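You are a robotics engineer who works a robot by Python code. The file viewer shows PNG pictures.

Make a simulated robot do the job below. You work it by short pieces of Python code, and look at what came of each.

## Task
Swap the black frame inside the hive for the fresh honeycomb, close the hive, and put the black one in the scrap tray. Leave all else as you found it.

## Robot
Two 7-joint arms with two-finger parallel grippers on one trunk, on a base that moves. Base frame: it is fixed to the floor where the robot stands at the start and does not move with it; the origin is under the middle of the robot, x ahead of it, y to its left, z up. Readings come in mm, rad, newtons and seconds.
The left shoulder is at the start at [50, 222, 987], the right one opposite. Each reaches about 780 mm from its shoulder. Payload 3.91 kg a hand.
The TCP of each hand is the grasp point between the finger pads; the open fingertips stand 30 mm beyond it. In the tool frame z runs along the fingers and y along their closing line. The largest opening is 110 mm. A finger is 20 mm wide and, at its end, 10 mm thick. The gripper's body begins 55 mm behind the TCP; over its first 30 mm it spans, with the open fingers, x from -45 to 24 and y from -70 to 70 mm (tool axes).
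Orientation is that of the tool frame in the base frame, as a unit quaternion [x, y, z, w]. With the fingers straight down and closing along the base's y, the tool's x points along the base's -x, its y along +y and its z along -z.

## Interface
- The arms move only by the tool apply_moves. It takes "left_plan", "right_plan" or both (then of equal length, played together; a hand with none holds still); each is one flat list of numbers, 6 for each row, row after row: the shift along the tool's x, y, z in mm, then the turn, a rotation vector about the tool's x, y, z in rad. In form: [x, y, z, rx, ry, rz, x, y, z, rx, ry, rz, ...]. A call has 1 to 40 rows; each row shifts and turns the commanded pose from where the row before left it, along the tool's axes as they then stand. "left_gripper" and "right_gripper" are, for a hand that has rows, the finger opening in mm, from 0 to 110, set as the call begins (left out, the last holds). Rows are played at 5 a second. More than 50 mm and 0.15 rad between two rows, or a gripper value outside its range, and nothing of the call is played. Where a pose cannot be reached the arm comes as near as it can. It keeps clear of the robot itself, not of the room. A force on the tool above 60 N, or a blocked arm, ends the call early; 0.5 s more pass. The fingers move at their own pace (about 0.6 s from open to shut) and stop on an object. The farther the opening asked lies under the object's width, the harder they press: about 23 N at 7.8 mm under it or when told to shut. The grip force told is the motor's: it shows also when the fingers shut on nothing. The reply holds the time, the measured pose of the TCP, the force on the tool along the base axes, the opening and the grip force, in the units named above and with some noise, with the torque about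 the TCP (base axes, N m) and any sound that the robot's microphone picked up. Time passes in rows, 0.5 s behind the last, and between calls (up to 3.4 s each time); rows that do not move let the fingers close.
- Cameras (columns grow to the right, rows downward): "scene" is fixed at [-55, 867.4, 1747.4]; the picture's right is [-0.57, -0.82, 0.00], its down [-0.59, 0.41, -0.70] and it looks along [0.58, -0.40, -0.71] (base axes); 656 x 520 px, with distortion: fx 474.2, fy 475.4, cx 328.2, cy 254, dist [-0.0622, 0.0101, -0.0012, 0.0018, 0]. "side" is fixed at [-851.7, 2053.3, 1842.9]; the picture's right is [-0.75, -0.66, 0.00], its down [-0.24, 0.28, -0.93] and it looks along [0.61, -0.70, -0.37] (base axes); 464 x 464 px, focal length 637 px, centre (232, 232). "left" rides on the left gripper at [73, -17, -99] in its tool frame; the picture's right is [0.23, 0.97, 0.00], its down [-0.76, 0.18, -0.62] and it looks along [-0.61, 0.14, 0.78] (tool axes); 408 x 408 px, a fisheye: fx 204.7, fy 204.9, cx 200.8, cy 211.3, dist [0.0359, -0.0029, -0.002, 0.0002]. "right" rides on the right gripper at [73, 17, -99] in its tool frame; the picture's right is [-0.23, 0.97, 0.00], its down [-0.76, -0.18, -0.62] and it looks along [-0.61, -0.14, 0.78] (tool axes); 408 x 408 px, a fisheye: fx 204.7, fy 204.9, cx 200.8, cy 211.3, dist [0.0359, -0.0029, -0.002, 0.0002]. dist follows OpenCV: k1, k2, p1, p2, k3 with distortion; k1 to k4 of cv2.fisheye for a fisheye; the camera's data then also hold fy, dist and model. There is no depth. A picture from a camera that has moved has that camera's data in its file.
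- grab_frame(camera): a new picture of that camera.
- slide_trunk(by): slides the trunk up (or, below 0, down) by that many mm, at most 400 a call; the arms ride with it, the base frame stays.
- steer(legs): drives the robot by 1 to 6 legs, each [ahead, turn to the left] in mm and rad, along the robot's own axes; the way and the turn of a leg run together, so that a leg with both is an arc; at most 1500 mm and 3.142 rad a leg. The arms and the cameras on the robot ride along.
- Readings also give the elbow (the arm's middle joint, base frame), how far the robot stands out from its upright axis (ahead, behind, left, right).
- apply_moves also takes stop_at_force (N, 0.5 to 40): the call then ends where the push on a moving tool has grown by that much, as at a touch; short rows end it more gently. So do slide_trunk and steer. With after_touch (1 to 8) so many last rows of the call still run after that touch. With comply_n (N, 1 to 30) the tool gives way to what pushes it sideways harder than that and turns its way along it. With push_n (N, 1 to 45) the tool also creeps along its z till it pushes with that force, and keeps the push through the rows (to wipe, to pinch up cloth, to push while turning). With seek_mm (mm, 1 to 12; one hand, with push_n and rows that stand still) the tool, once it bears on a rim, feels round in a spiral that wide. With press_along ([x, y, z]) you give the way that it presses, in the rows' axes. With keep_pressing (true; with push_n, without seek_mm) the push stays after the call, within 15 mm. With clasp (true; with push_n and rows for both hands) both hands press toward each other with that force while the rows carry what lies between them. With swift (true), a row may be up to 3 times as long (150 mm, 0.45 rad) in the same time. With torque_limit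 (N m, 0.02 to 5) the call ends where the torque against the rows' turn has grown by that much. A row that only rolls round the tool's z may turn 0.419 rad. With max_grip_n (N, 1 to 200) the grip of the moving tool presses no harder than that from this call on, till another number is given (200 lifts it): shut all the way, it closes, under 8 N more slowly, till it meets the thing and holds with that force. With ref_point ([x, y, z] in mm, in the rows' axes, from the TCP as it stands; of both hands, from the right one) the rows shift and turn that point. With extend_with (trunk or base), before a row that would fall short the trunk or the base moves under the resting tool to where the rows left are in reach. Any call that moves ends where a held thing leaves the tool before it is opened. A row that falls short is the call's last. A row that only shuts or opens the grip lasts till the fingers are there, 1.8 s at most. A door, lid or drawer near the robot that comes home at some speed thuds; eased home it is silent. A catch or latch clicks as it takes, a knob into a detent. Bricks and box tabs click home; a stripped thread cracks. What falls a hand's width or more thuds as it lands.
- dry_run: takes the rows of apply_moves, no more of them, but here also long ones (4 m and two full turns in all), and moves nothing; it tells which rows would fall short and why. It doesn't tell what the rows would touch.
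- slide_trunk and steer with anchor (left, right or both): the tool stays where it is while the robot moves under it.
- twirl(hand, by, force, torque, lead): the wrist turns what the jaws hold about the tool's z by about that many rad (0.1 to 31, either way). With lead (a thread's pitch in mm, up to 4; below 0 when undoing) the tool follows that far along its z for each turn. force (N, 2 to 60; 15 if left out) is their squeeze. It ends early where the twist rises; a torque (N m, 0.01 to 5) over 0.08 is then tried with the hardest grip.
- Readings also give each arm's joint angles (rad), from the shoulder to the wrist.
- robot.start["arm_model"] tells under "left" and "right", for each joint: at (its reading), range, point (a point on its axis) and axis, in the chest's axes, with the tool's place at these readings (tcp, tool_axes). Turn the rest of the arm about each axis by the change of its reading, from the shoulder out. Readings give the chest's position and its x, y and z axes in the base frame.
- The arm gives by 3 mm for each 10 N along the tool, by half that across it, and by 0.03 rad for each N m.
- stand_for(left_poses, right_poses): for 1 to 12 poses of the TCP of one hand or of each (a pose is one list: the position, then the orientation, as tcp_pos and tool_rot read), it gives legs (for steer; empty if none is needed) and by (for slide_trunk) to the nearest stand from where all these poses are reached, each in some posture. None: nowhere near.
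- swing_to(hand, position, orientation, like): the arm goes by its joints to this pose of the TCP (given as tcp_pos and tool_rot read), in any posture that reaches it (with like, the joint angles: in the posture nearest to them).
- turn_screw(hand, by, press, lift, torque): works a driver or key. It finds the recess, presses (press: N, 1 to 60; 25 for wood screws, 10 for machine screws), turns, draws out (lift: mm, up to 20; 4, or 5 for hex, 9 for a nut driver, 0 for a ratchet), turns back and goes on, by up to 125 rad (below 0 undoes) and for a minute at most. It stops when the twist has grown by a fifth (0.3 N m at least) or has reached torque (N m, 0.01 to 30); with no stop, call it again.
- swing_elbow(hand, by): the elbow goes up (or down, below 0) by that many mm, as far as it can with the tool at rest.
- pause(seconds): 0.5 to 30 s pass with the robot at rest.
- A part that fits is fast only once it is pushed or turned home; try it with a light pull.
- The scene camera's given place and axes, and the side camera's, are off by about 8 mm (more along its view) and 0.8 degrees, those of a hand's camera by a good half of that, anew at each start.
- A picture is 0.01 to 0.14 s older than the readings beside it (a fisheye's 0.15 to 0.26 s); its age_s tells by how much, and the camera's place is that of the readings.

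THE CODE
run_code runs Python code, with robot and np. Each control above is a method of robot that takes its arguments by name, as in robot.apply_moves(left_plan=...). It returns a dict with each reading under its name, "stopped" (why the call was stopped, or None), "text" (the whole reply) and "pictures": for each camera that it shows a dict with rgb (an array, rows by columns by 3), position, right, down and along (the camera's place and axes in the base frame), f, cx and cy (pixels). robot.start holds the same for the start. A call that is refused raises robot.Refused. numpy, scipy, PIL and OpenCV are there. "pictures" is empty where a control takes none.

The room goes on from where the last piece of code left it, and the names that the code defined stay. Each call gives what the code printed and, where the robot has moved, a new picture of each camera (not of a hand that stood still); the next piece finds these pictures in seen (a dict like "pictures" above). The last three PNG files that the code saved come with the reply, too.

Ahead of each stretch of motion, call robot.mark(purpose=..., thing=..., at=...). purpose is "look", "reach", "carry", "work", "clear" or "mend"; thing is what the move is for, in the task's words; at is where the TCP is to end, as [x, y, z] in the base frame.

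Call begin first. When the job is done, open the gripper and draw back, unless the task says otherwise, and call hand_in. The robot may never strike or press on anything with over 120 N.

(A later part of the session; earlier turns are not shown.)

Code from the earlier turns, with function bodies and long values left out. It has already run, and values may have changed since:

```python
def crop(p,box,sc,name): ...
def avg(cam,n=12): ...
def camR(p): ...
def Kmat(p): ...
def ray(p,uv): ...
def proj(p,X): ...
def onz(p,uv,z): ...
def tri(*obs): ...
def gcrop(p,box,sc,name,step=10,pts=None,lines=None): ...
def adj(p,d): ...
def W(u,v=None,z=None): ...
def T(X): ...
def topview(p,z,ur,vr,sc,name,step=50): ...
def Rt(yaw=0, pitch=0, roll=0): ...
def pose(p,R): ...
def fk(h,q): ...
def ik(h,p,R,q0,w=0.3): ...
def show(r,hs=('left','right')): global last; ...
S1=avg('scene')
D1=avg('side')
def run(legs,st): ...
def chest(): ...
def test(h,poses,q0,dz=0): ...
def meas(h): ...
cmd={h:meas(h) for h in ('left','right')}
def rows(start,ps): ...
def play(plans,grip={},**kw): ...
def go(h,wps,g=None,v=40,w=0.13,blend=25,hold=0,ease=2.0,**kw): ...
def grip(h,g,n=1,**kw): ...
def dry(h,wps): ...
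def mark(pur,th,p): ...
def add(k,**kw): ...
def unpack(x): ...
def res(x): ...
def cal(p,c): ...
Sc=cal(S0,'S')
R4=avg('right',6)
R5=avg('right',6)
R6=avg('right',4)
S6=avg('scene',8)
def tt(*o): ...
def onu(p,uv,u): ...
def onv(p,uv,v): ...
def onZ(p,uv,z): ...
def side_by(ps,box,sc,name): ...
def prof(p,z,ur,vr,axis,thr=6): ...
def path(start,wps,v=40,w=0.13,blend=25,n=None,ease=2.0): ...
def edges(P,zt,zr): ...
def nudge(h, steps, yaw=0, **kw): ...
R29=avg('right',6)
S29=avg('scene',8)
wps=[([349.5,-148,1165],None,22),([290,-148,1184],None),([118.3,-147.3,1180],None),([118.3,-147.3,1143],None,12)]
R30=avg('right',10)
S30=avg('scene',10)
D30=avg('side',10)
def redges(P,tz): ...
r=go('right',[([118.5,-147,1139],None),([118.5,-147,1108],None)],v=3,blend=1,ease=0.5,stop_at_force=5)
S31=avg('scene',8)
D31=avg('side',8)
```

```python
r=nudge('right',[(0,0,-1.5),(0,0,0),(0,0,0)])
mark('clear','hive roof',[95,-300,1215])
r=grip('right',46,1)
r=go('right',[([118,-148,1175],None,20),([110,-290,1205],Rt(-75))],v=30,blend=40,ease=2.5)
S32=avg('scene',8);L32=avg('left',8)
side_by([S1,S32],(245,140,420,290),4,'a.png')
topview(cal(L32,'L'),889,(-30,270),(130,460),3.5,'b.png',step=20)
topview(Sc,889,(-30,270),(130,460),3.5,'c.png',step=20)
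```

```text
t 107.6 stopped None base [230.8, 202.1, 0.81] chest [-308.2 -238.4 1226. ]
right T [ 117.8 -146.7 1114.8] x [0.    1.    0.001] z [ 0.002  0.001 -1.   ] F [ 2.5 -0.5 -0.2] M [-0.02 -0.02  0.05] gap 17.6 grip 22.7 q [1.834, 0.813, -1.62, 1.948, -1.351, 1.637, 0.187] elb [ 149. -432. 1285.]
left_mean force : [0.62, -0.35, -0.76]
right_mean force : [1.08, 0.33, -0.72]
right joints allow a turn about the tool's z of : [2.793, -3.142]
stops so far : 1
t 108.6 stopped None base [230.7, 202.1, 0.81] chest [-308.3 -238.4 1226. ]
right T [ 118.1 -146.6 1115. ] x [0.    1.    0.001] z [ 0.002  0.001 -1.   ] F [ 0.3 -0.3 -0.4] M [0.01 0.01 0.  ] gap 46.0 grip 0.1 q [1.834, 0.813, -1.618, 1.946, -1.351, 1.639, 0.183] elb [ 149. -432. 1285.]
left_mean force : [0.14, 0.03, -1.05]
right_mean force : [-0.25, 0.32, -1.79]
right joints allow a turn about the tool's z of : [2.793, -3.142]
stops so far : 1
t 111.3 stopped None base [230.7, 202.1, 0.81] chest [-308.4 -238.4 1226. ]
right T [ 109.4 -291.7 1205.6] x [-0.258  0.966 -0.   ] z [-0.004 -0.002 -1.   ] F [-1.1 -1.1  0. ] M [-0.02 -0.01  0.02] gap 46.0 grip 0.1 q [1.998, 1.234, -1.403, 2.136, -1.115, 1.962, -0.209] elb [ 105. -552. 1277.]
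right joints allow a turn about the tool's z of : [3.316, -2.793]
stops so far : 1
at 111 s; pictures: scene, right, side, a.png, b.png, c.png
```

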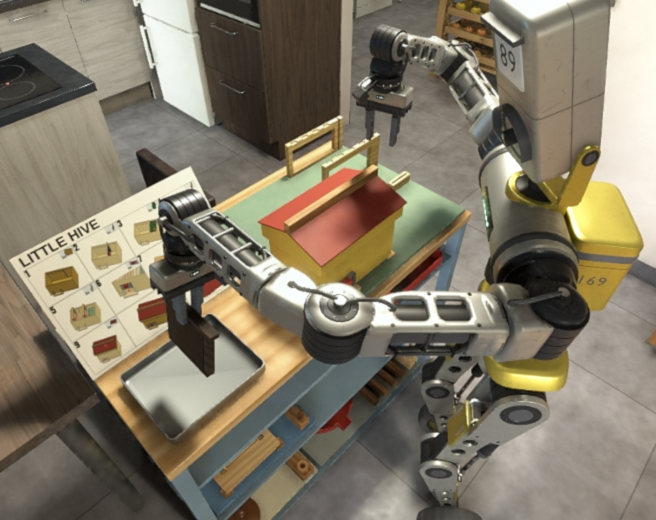

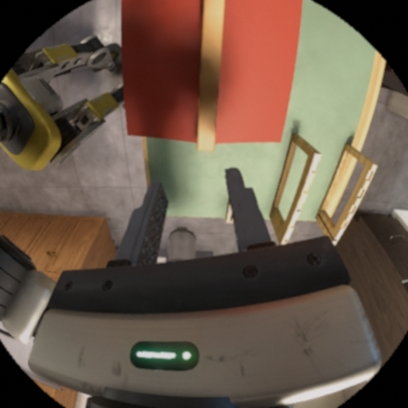

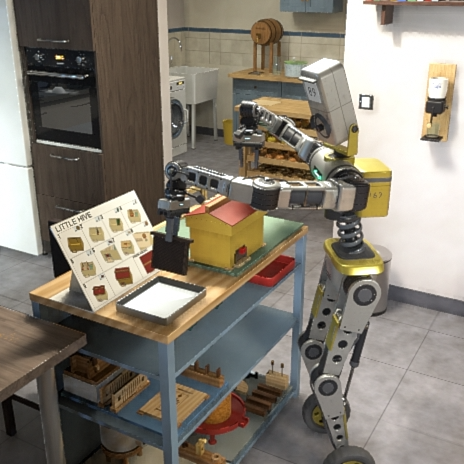

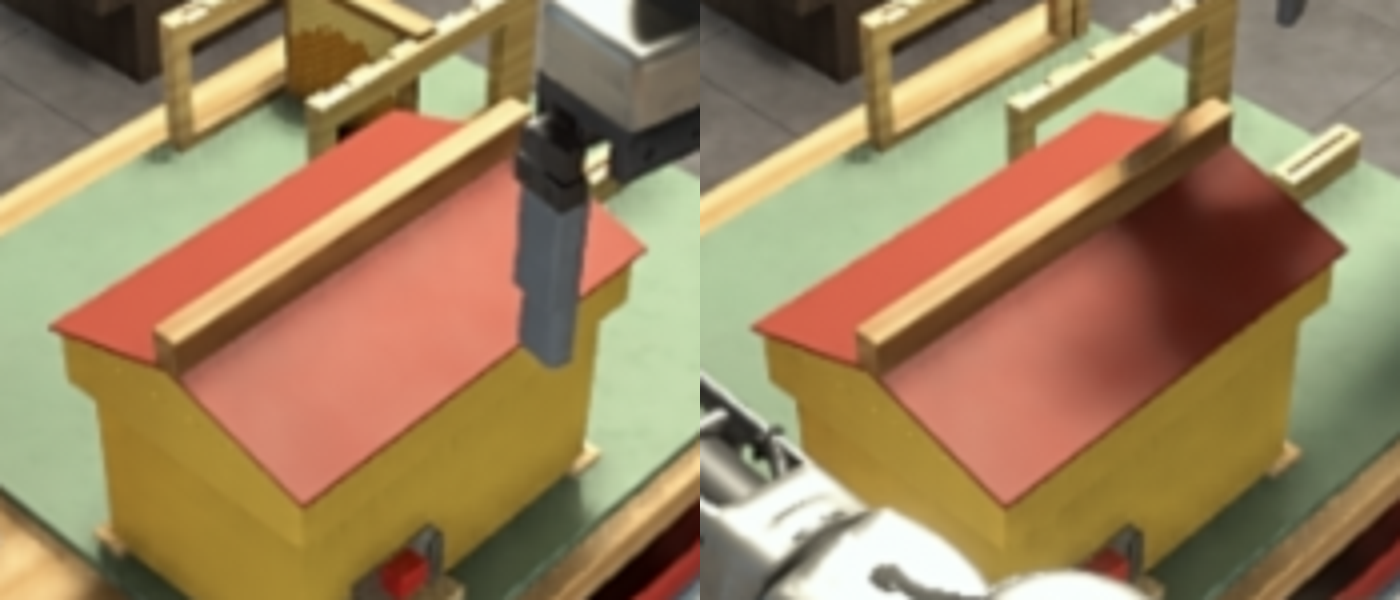

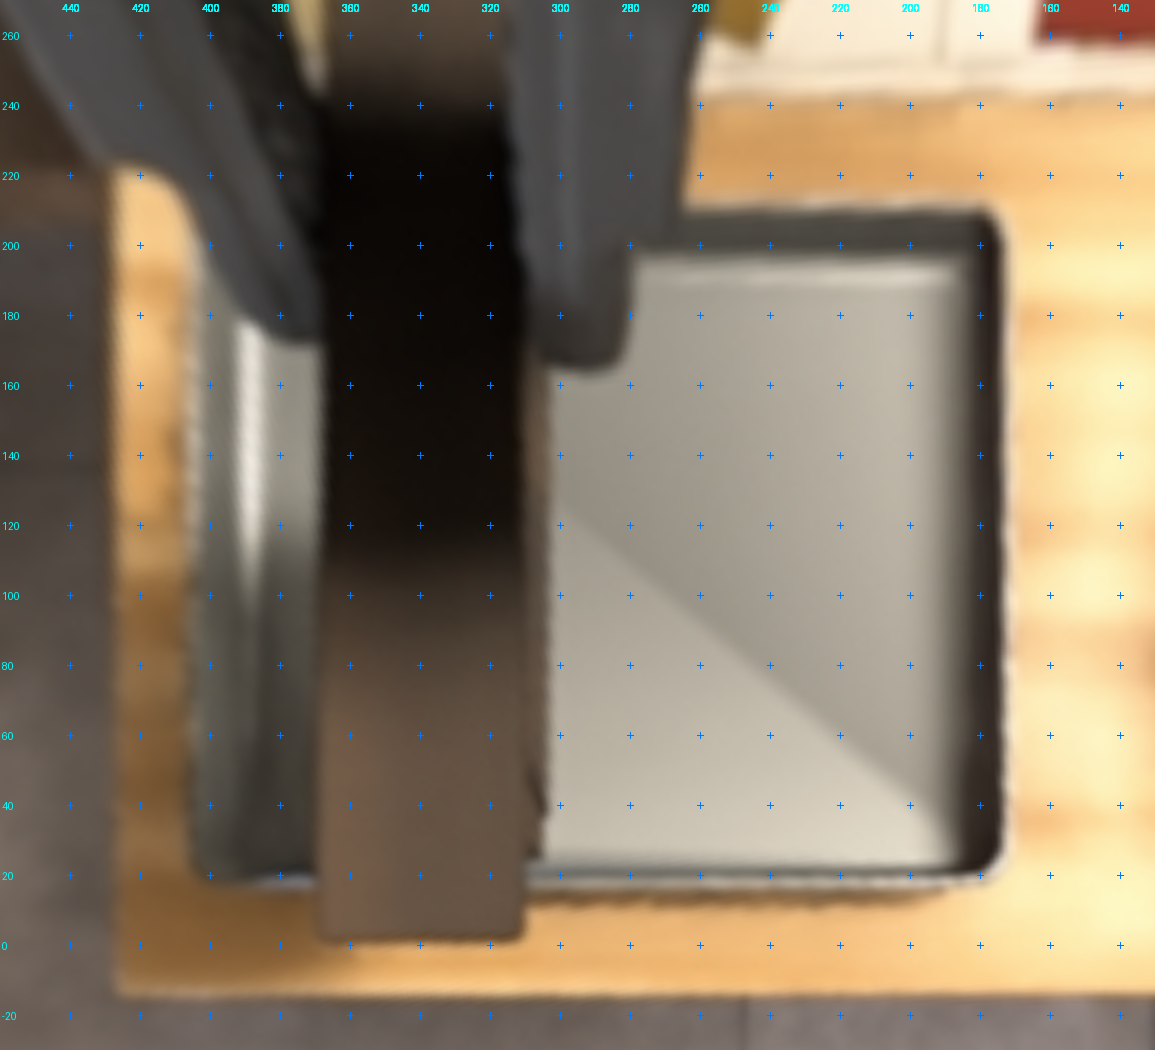

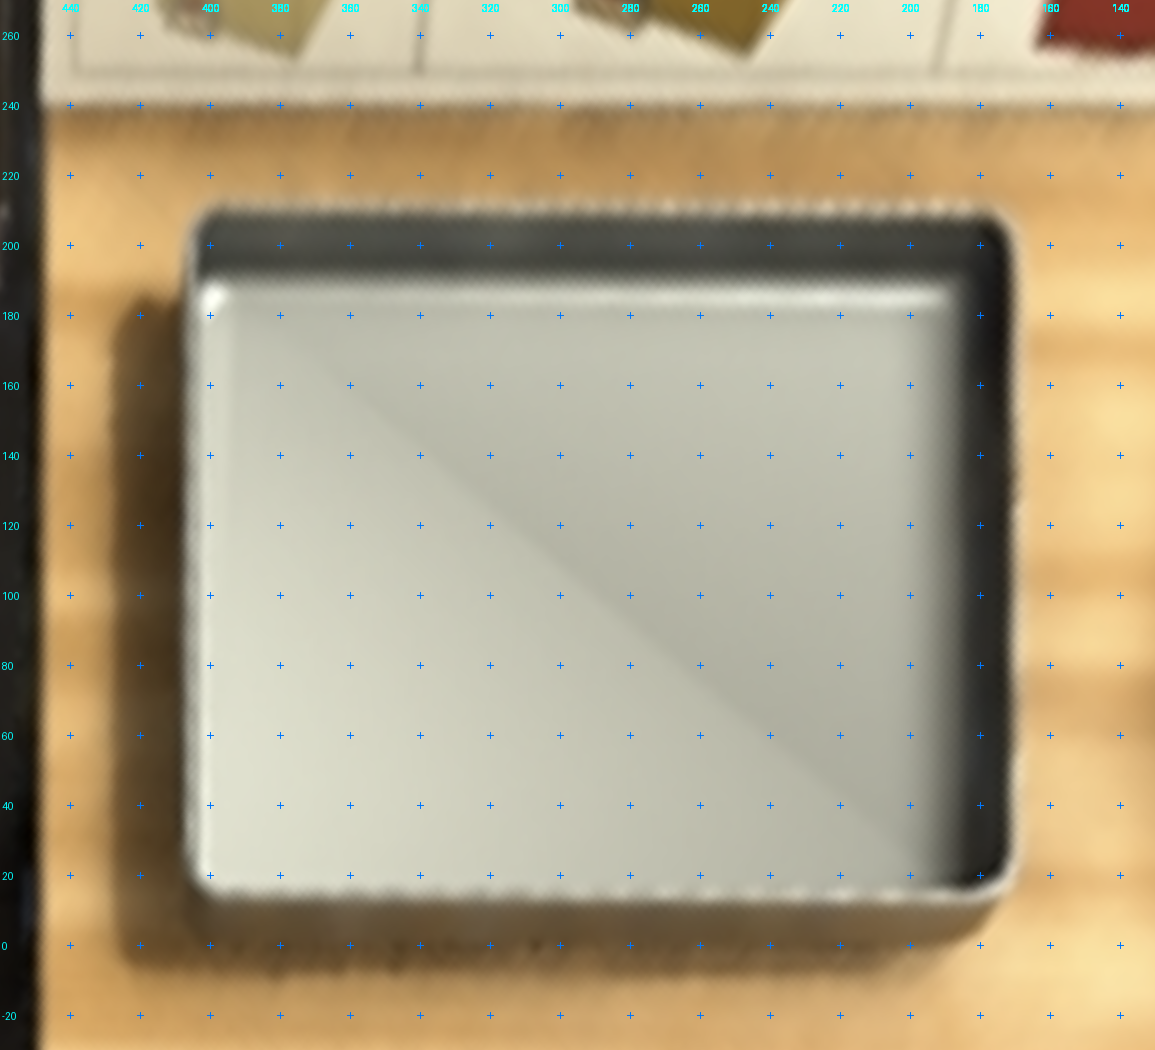

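```python
Rl=Rt(0,0,-62)
d=robot.dry_run(left_plan=rows(cmd['left'],[(W(112,268,946),Rl),(W(112,268,926),Rl),(W(112,244,931),Rl),(W(100,255,1080),Rt(0,0,-45))]))['text'];print(d)
if d.startswith('every'):
    mark('carry','black frame',[112,268,931])
    r=go('left',[([112,268,975],Rt(0,0,-58)),([112,268,946],Rl,12)],v=22,w=0.1,blend=25,ease=3)
    if not r['stopped']:
        r=go('left',[([112,268,924],None)],v=2.5,ease=0.5,stop_at_force=2.2)
    S33=avg('scene',6);D33=avg('side',6)
    gcrop(D33,(100,200,250,335),8,'a.png')
```

```text
every row is in reach
t 114.4 stopped None base [230.7, 202.1, 0.81] chest [-308.3 -238.4 1226.3]
left T [112.3 267.3 947.9] x [-1.    -0.    -0.001] z [ 0.     0.88  -0.475] F [ 0.7  0.4 -1.1] M [-0.04 -0.01 -0.04] gap 19.6 grip 22.9 q [1.363, -0.009, -2.002, 0.759, 0.681, -1.491, 0.463] elb [-151.  121. 1154.]
left joints allow a turn about the tool's z of : [3.491, -2.793]
stops so far : 1
t 116.8 stopped stopped in row 9 (left hand): the force on the tool changed by as much as was asked; the commanded pose now lies on the row's line, as far along as the tool got base [230.7, 202.1, 0.81] chest [-308.5 -238.5 1226.3]
left T [111.9 266.9 932.1] x [-1.    -0.    -0.002] z [ 0.001  0.883 -0.469] F [ 0.2  0.3 -0.5] M [0.01 0.01 0.01] gap 19.6 grip 22.9 q [1.325, -0.035, -2.005, 0.698, 0.661, -1.463, 0.466] elb [-148.  110. 1145.]
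left joints allow a turn about the tool's z of : [3.491, -2.793]
stops so far : 1
stopped in row 9 (left hand) : the force on the tool changed by as much as was asked; the commanded pose now lies on the row's line, as far along as the tool got
at 117 s; pictures: scene, left, side, a.png
```

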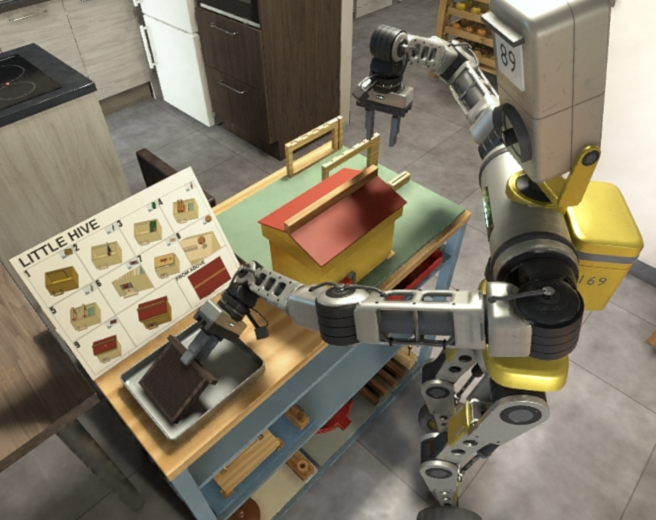

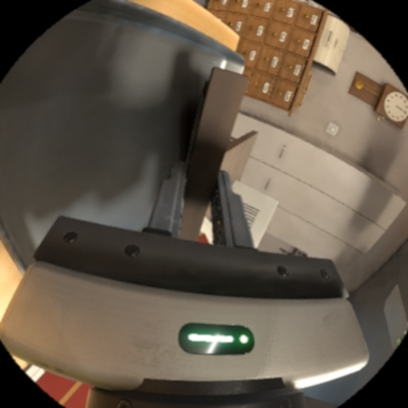

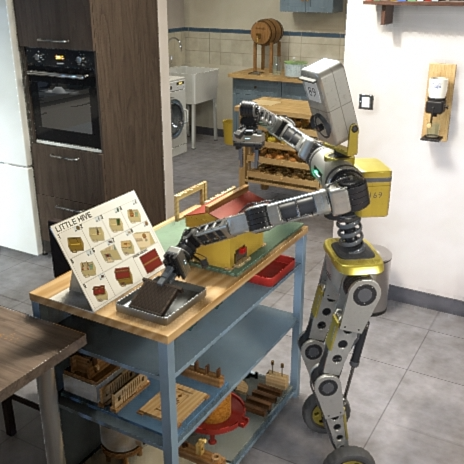

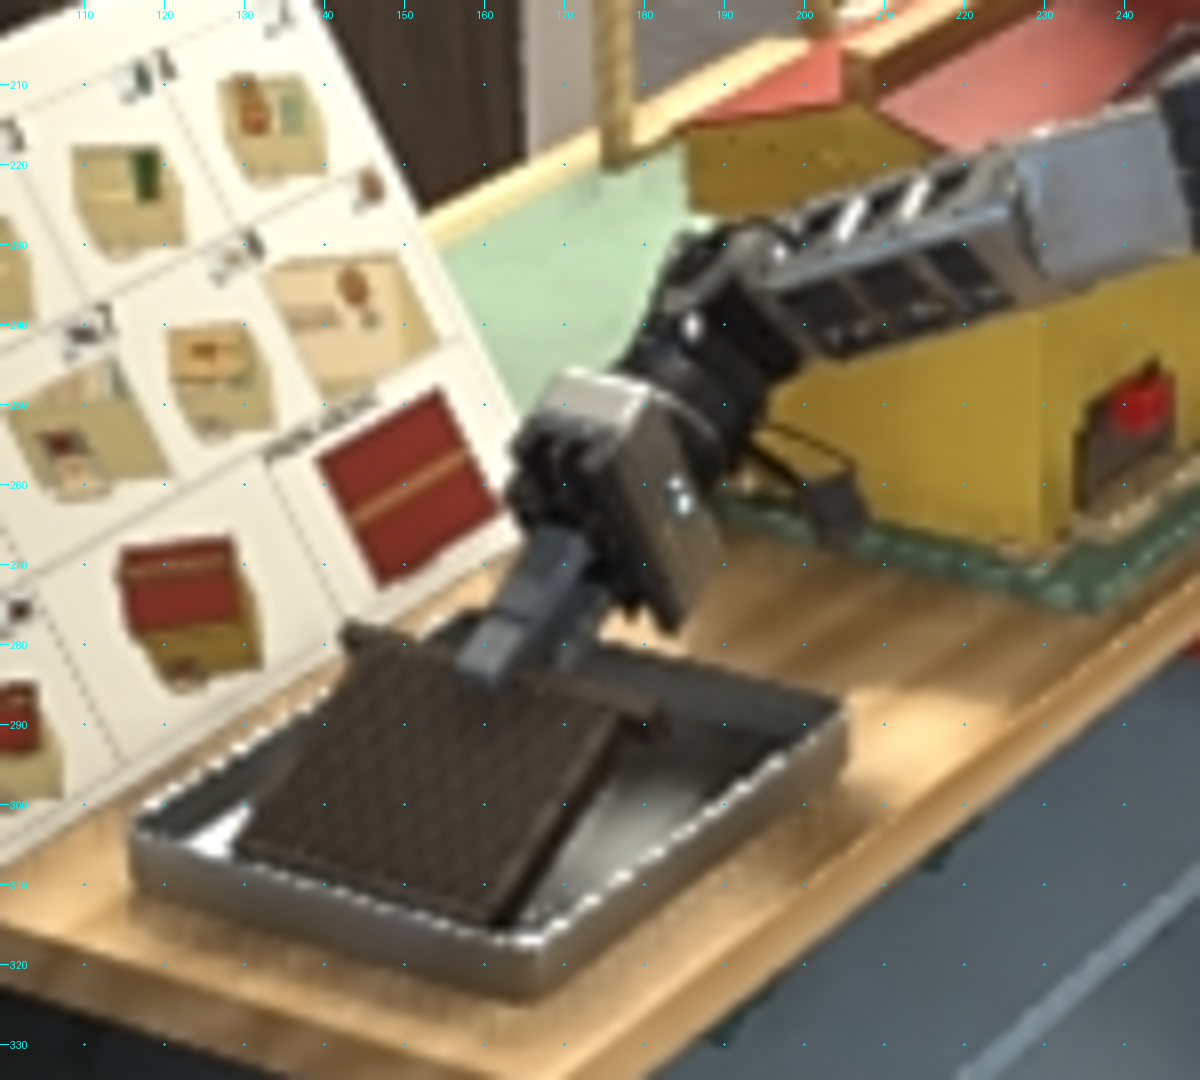

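```python
r=grip('left',86,2)
S34=avg('scene',4);L34=avg('left',4)
mark('clear','black frame',[112,244,934])
if np.linalg.norm(r['left_wrist_force'])<5:
    r=go('left',[([112,244,934],None)],v=6,ease=1.5)
S35=avg('scene',4);L35=avg('left',4)
side_by([S34,S35],(110,280,280,450),4,'a.png')
side_by([L34,L35],(0,0,408,300),1.7,'b.png')
```

```text
t 117.7 stopped None base [230.7, 202.1, 0.81] chest [-308.4 -238.5 1226.3]
left T [110.7 267.  931.7] x [-1.    -0.    -0.002] z [ 0.001  0.883 -0.469] F [ 0.7 -1.1 -0.4] M [ 0.01  0.02 -0.01] gap 86.1 grip 0.9 q [1.326, -0.031, -2.005, 0.707, 0.661, -1.468, 0.469] elb [-150.  116. 1149.]
left_mean force : [-0.07, -0.24, -0.54]
right_mean force : [0.13, -0.07, 0.02]
left joints allow a turn about the tool's z of : [3.491, -2.793]
stops so far : 1
t 119.4 stopped None base [230.7, 202.1, 0.81] chest [-308.5 -238.5 1226.3]
left T [112.3 244.6 934. ] x [-1.    -0.    -0.002] z [ 0.001  0.883 -0.469] F [-1.4 -0.1  0.4] M [-0.02  0.01 -0.02] gap 86.0 grip 0.1 q [1.332, -0.044, -1.995, 0.764, 0.658, -1.529, 0.499] elb [-145.  111. 1148.]
left joints allow a turn about the tool's z of : [3.491, -2.793]
stops so far : 1
at 119 s; pictures: scene, left, side, a.png, b.png
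```

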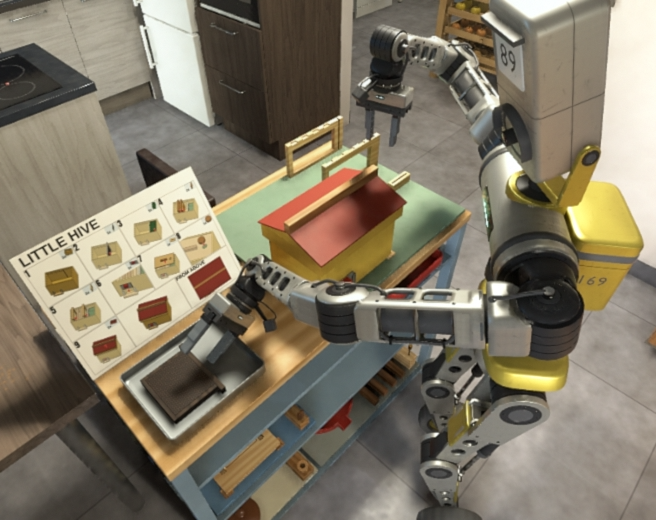

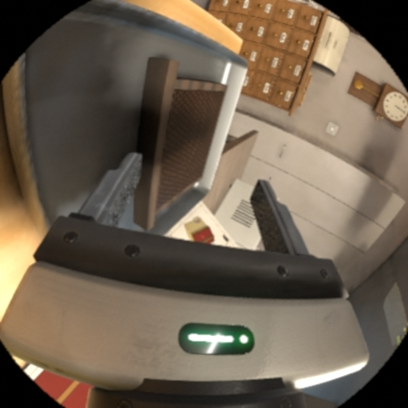

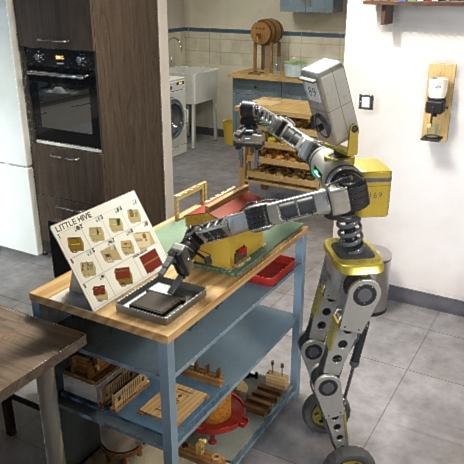

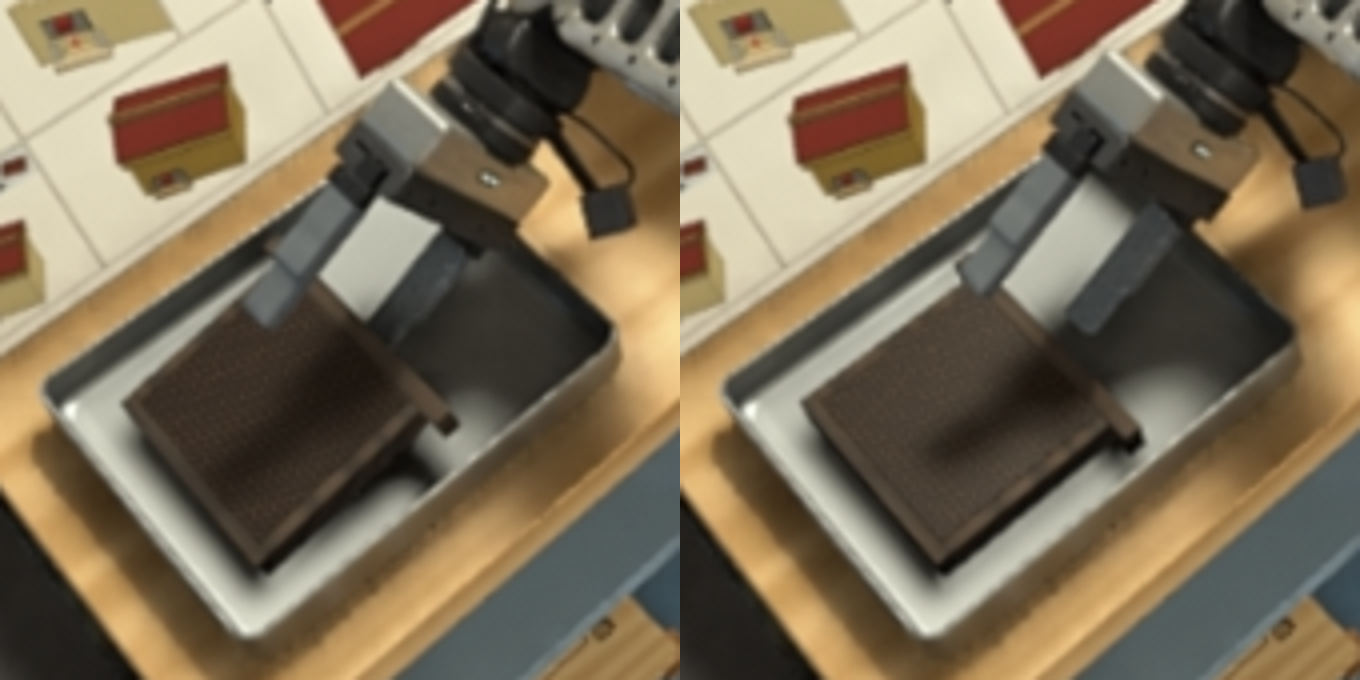

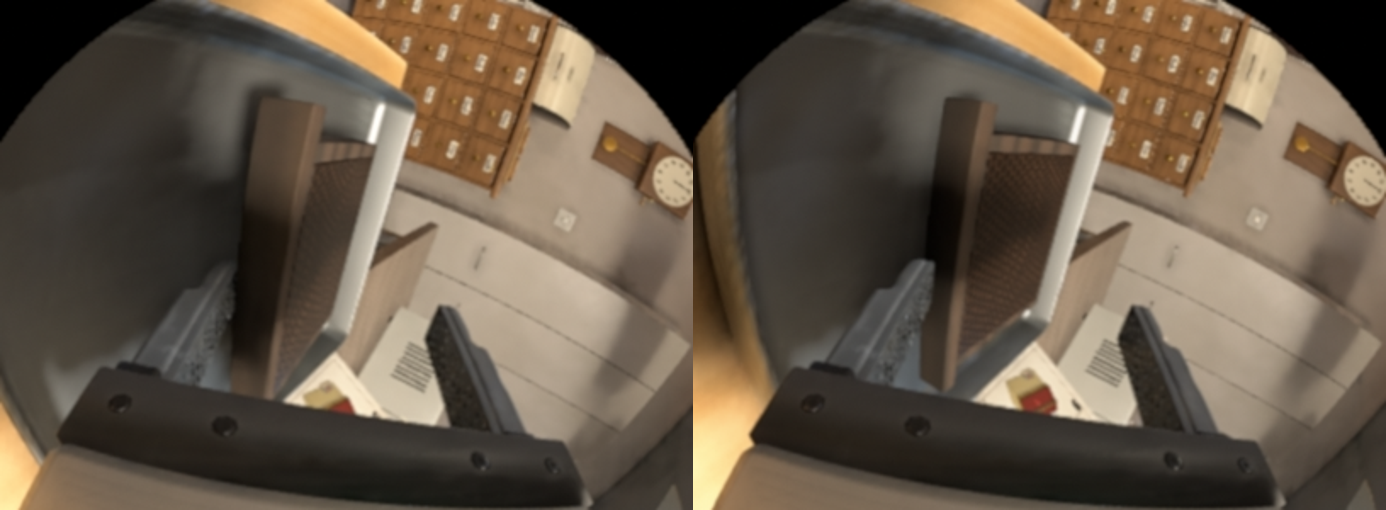

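```python
mark('clear','black frame',[60,255,1110])
r=go('left',[([112,243,985],None,18),([60,255,1110],Rt(0,0,-30))],v=30,blend=35,ease=2.5,hold=1)
S36=avg('scene',8);D36=avg('side',8)
side_by([S1,S36],(90,100,480,460),1.85,'a.png')
side_by([D1,D36],(100,165,310,345),3.3,'b.png')
for P in (S1,S36):
    Pc=cal(P,'S');print(prof(Pc,1050,(205,232),(-100,-30),'u',8),prof(Pc,1050,(205,232),(-220,-160),'u',8),prof(Pc,1050,(5,32),(-100,-30),'u',8))
```

```text
t 121.8 stopped None base [230.7, 202.1, 0.81] chest [-308.7 -239.3 1226.4]
left T [  59.9  256.4 1110.1] x [-1.     0.011 -0.   ] z [ 0.005  0.499 -0.867] F [0.4 0.4 0.6] M [ 0.02 -0.01 -0.03] gap 86.0 grip 0.1 q [1.681, 0.398, -1.59, 1.262, 1.147, -1.735, 0.182] elb [-227.  211. 1254.]
left joints allow a turn about the tool's z of : [3.142, -2.967]
stops so far : 1
[(218.5, 22)] [(218.5, 17)] [(14.75, -15), (18.75, 32)]
[(217.5, 22)] [(217.5, 16)] [(13.75, -15), (17.75, 27)]
at 122 s; pictures: scene, left, side, a.png, b.png
```

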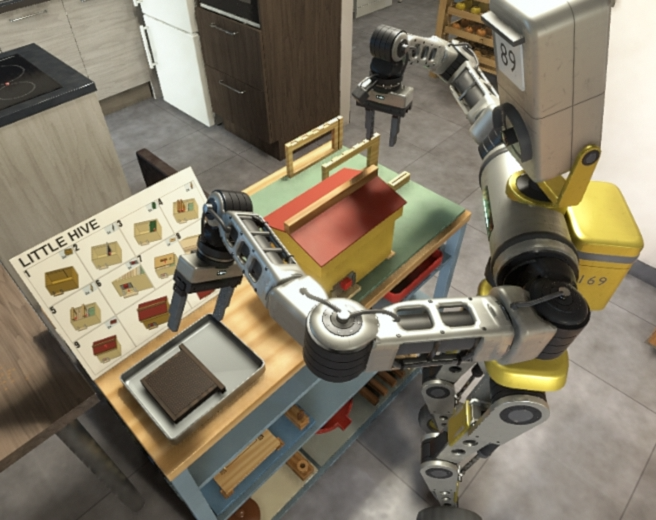

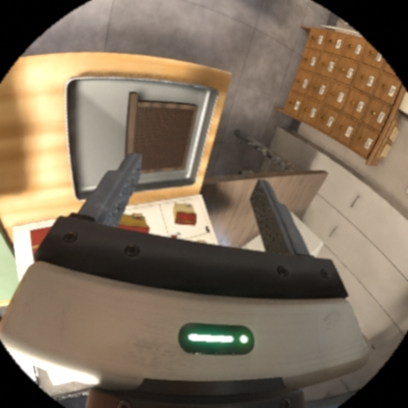

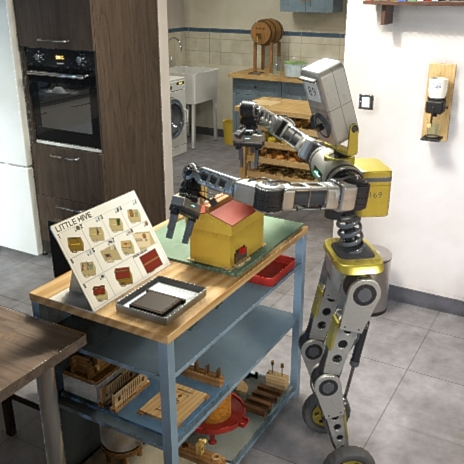

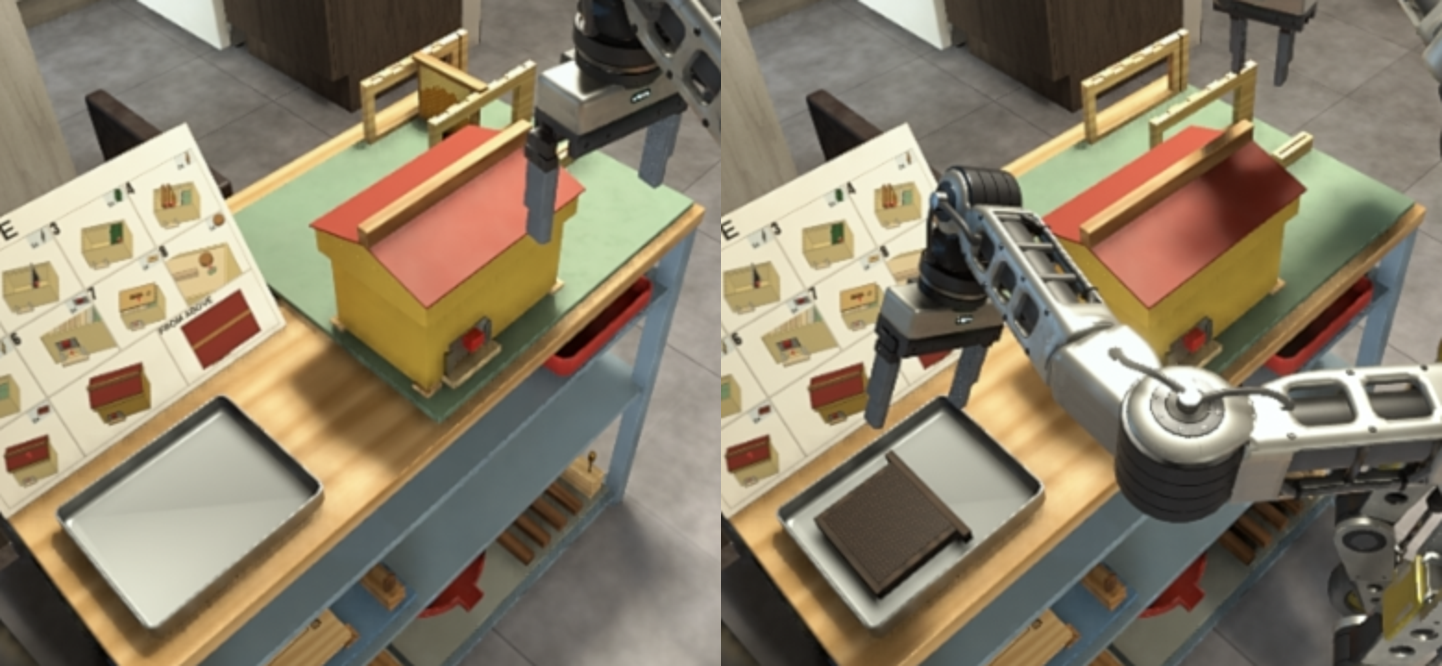

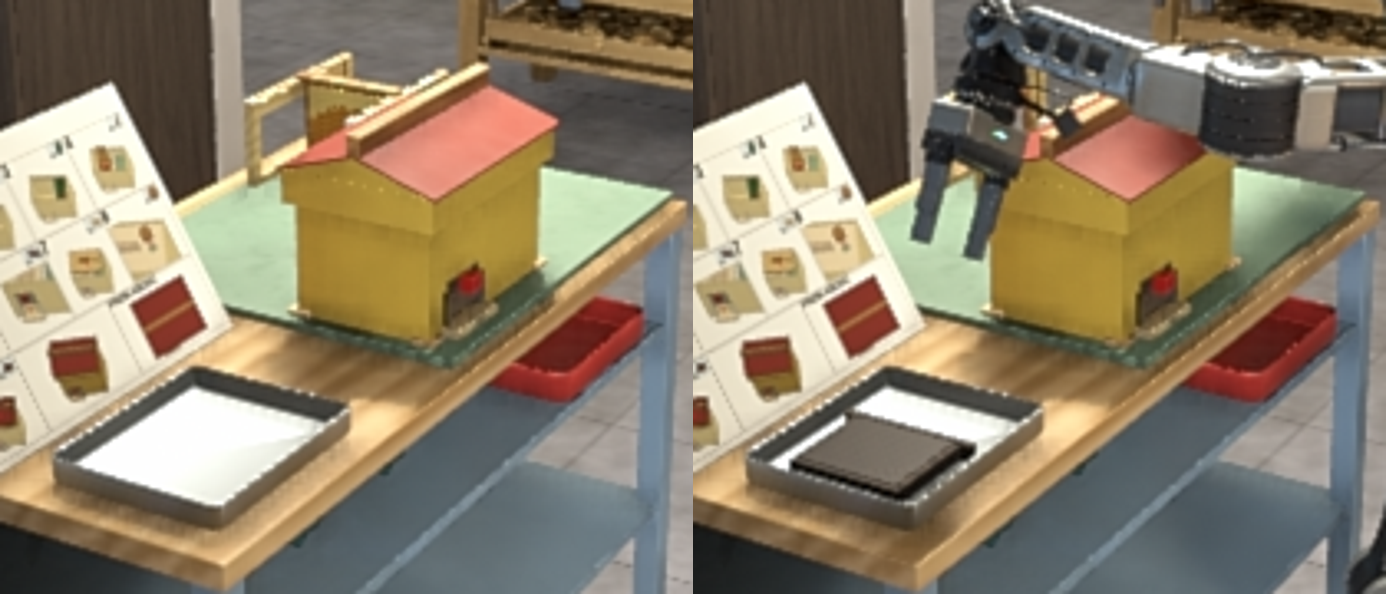

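Request:
hand_in()

```text
Handed in.
```

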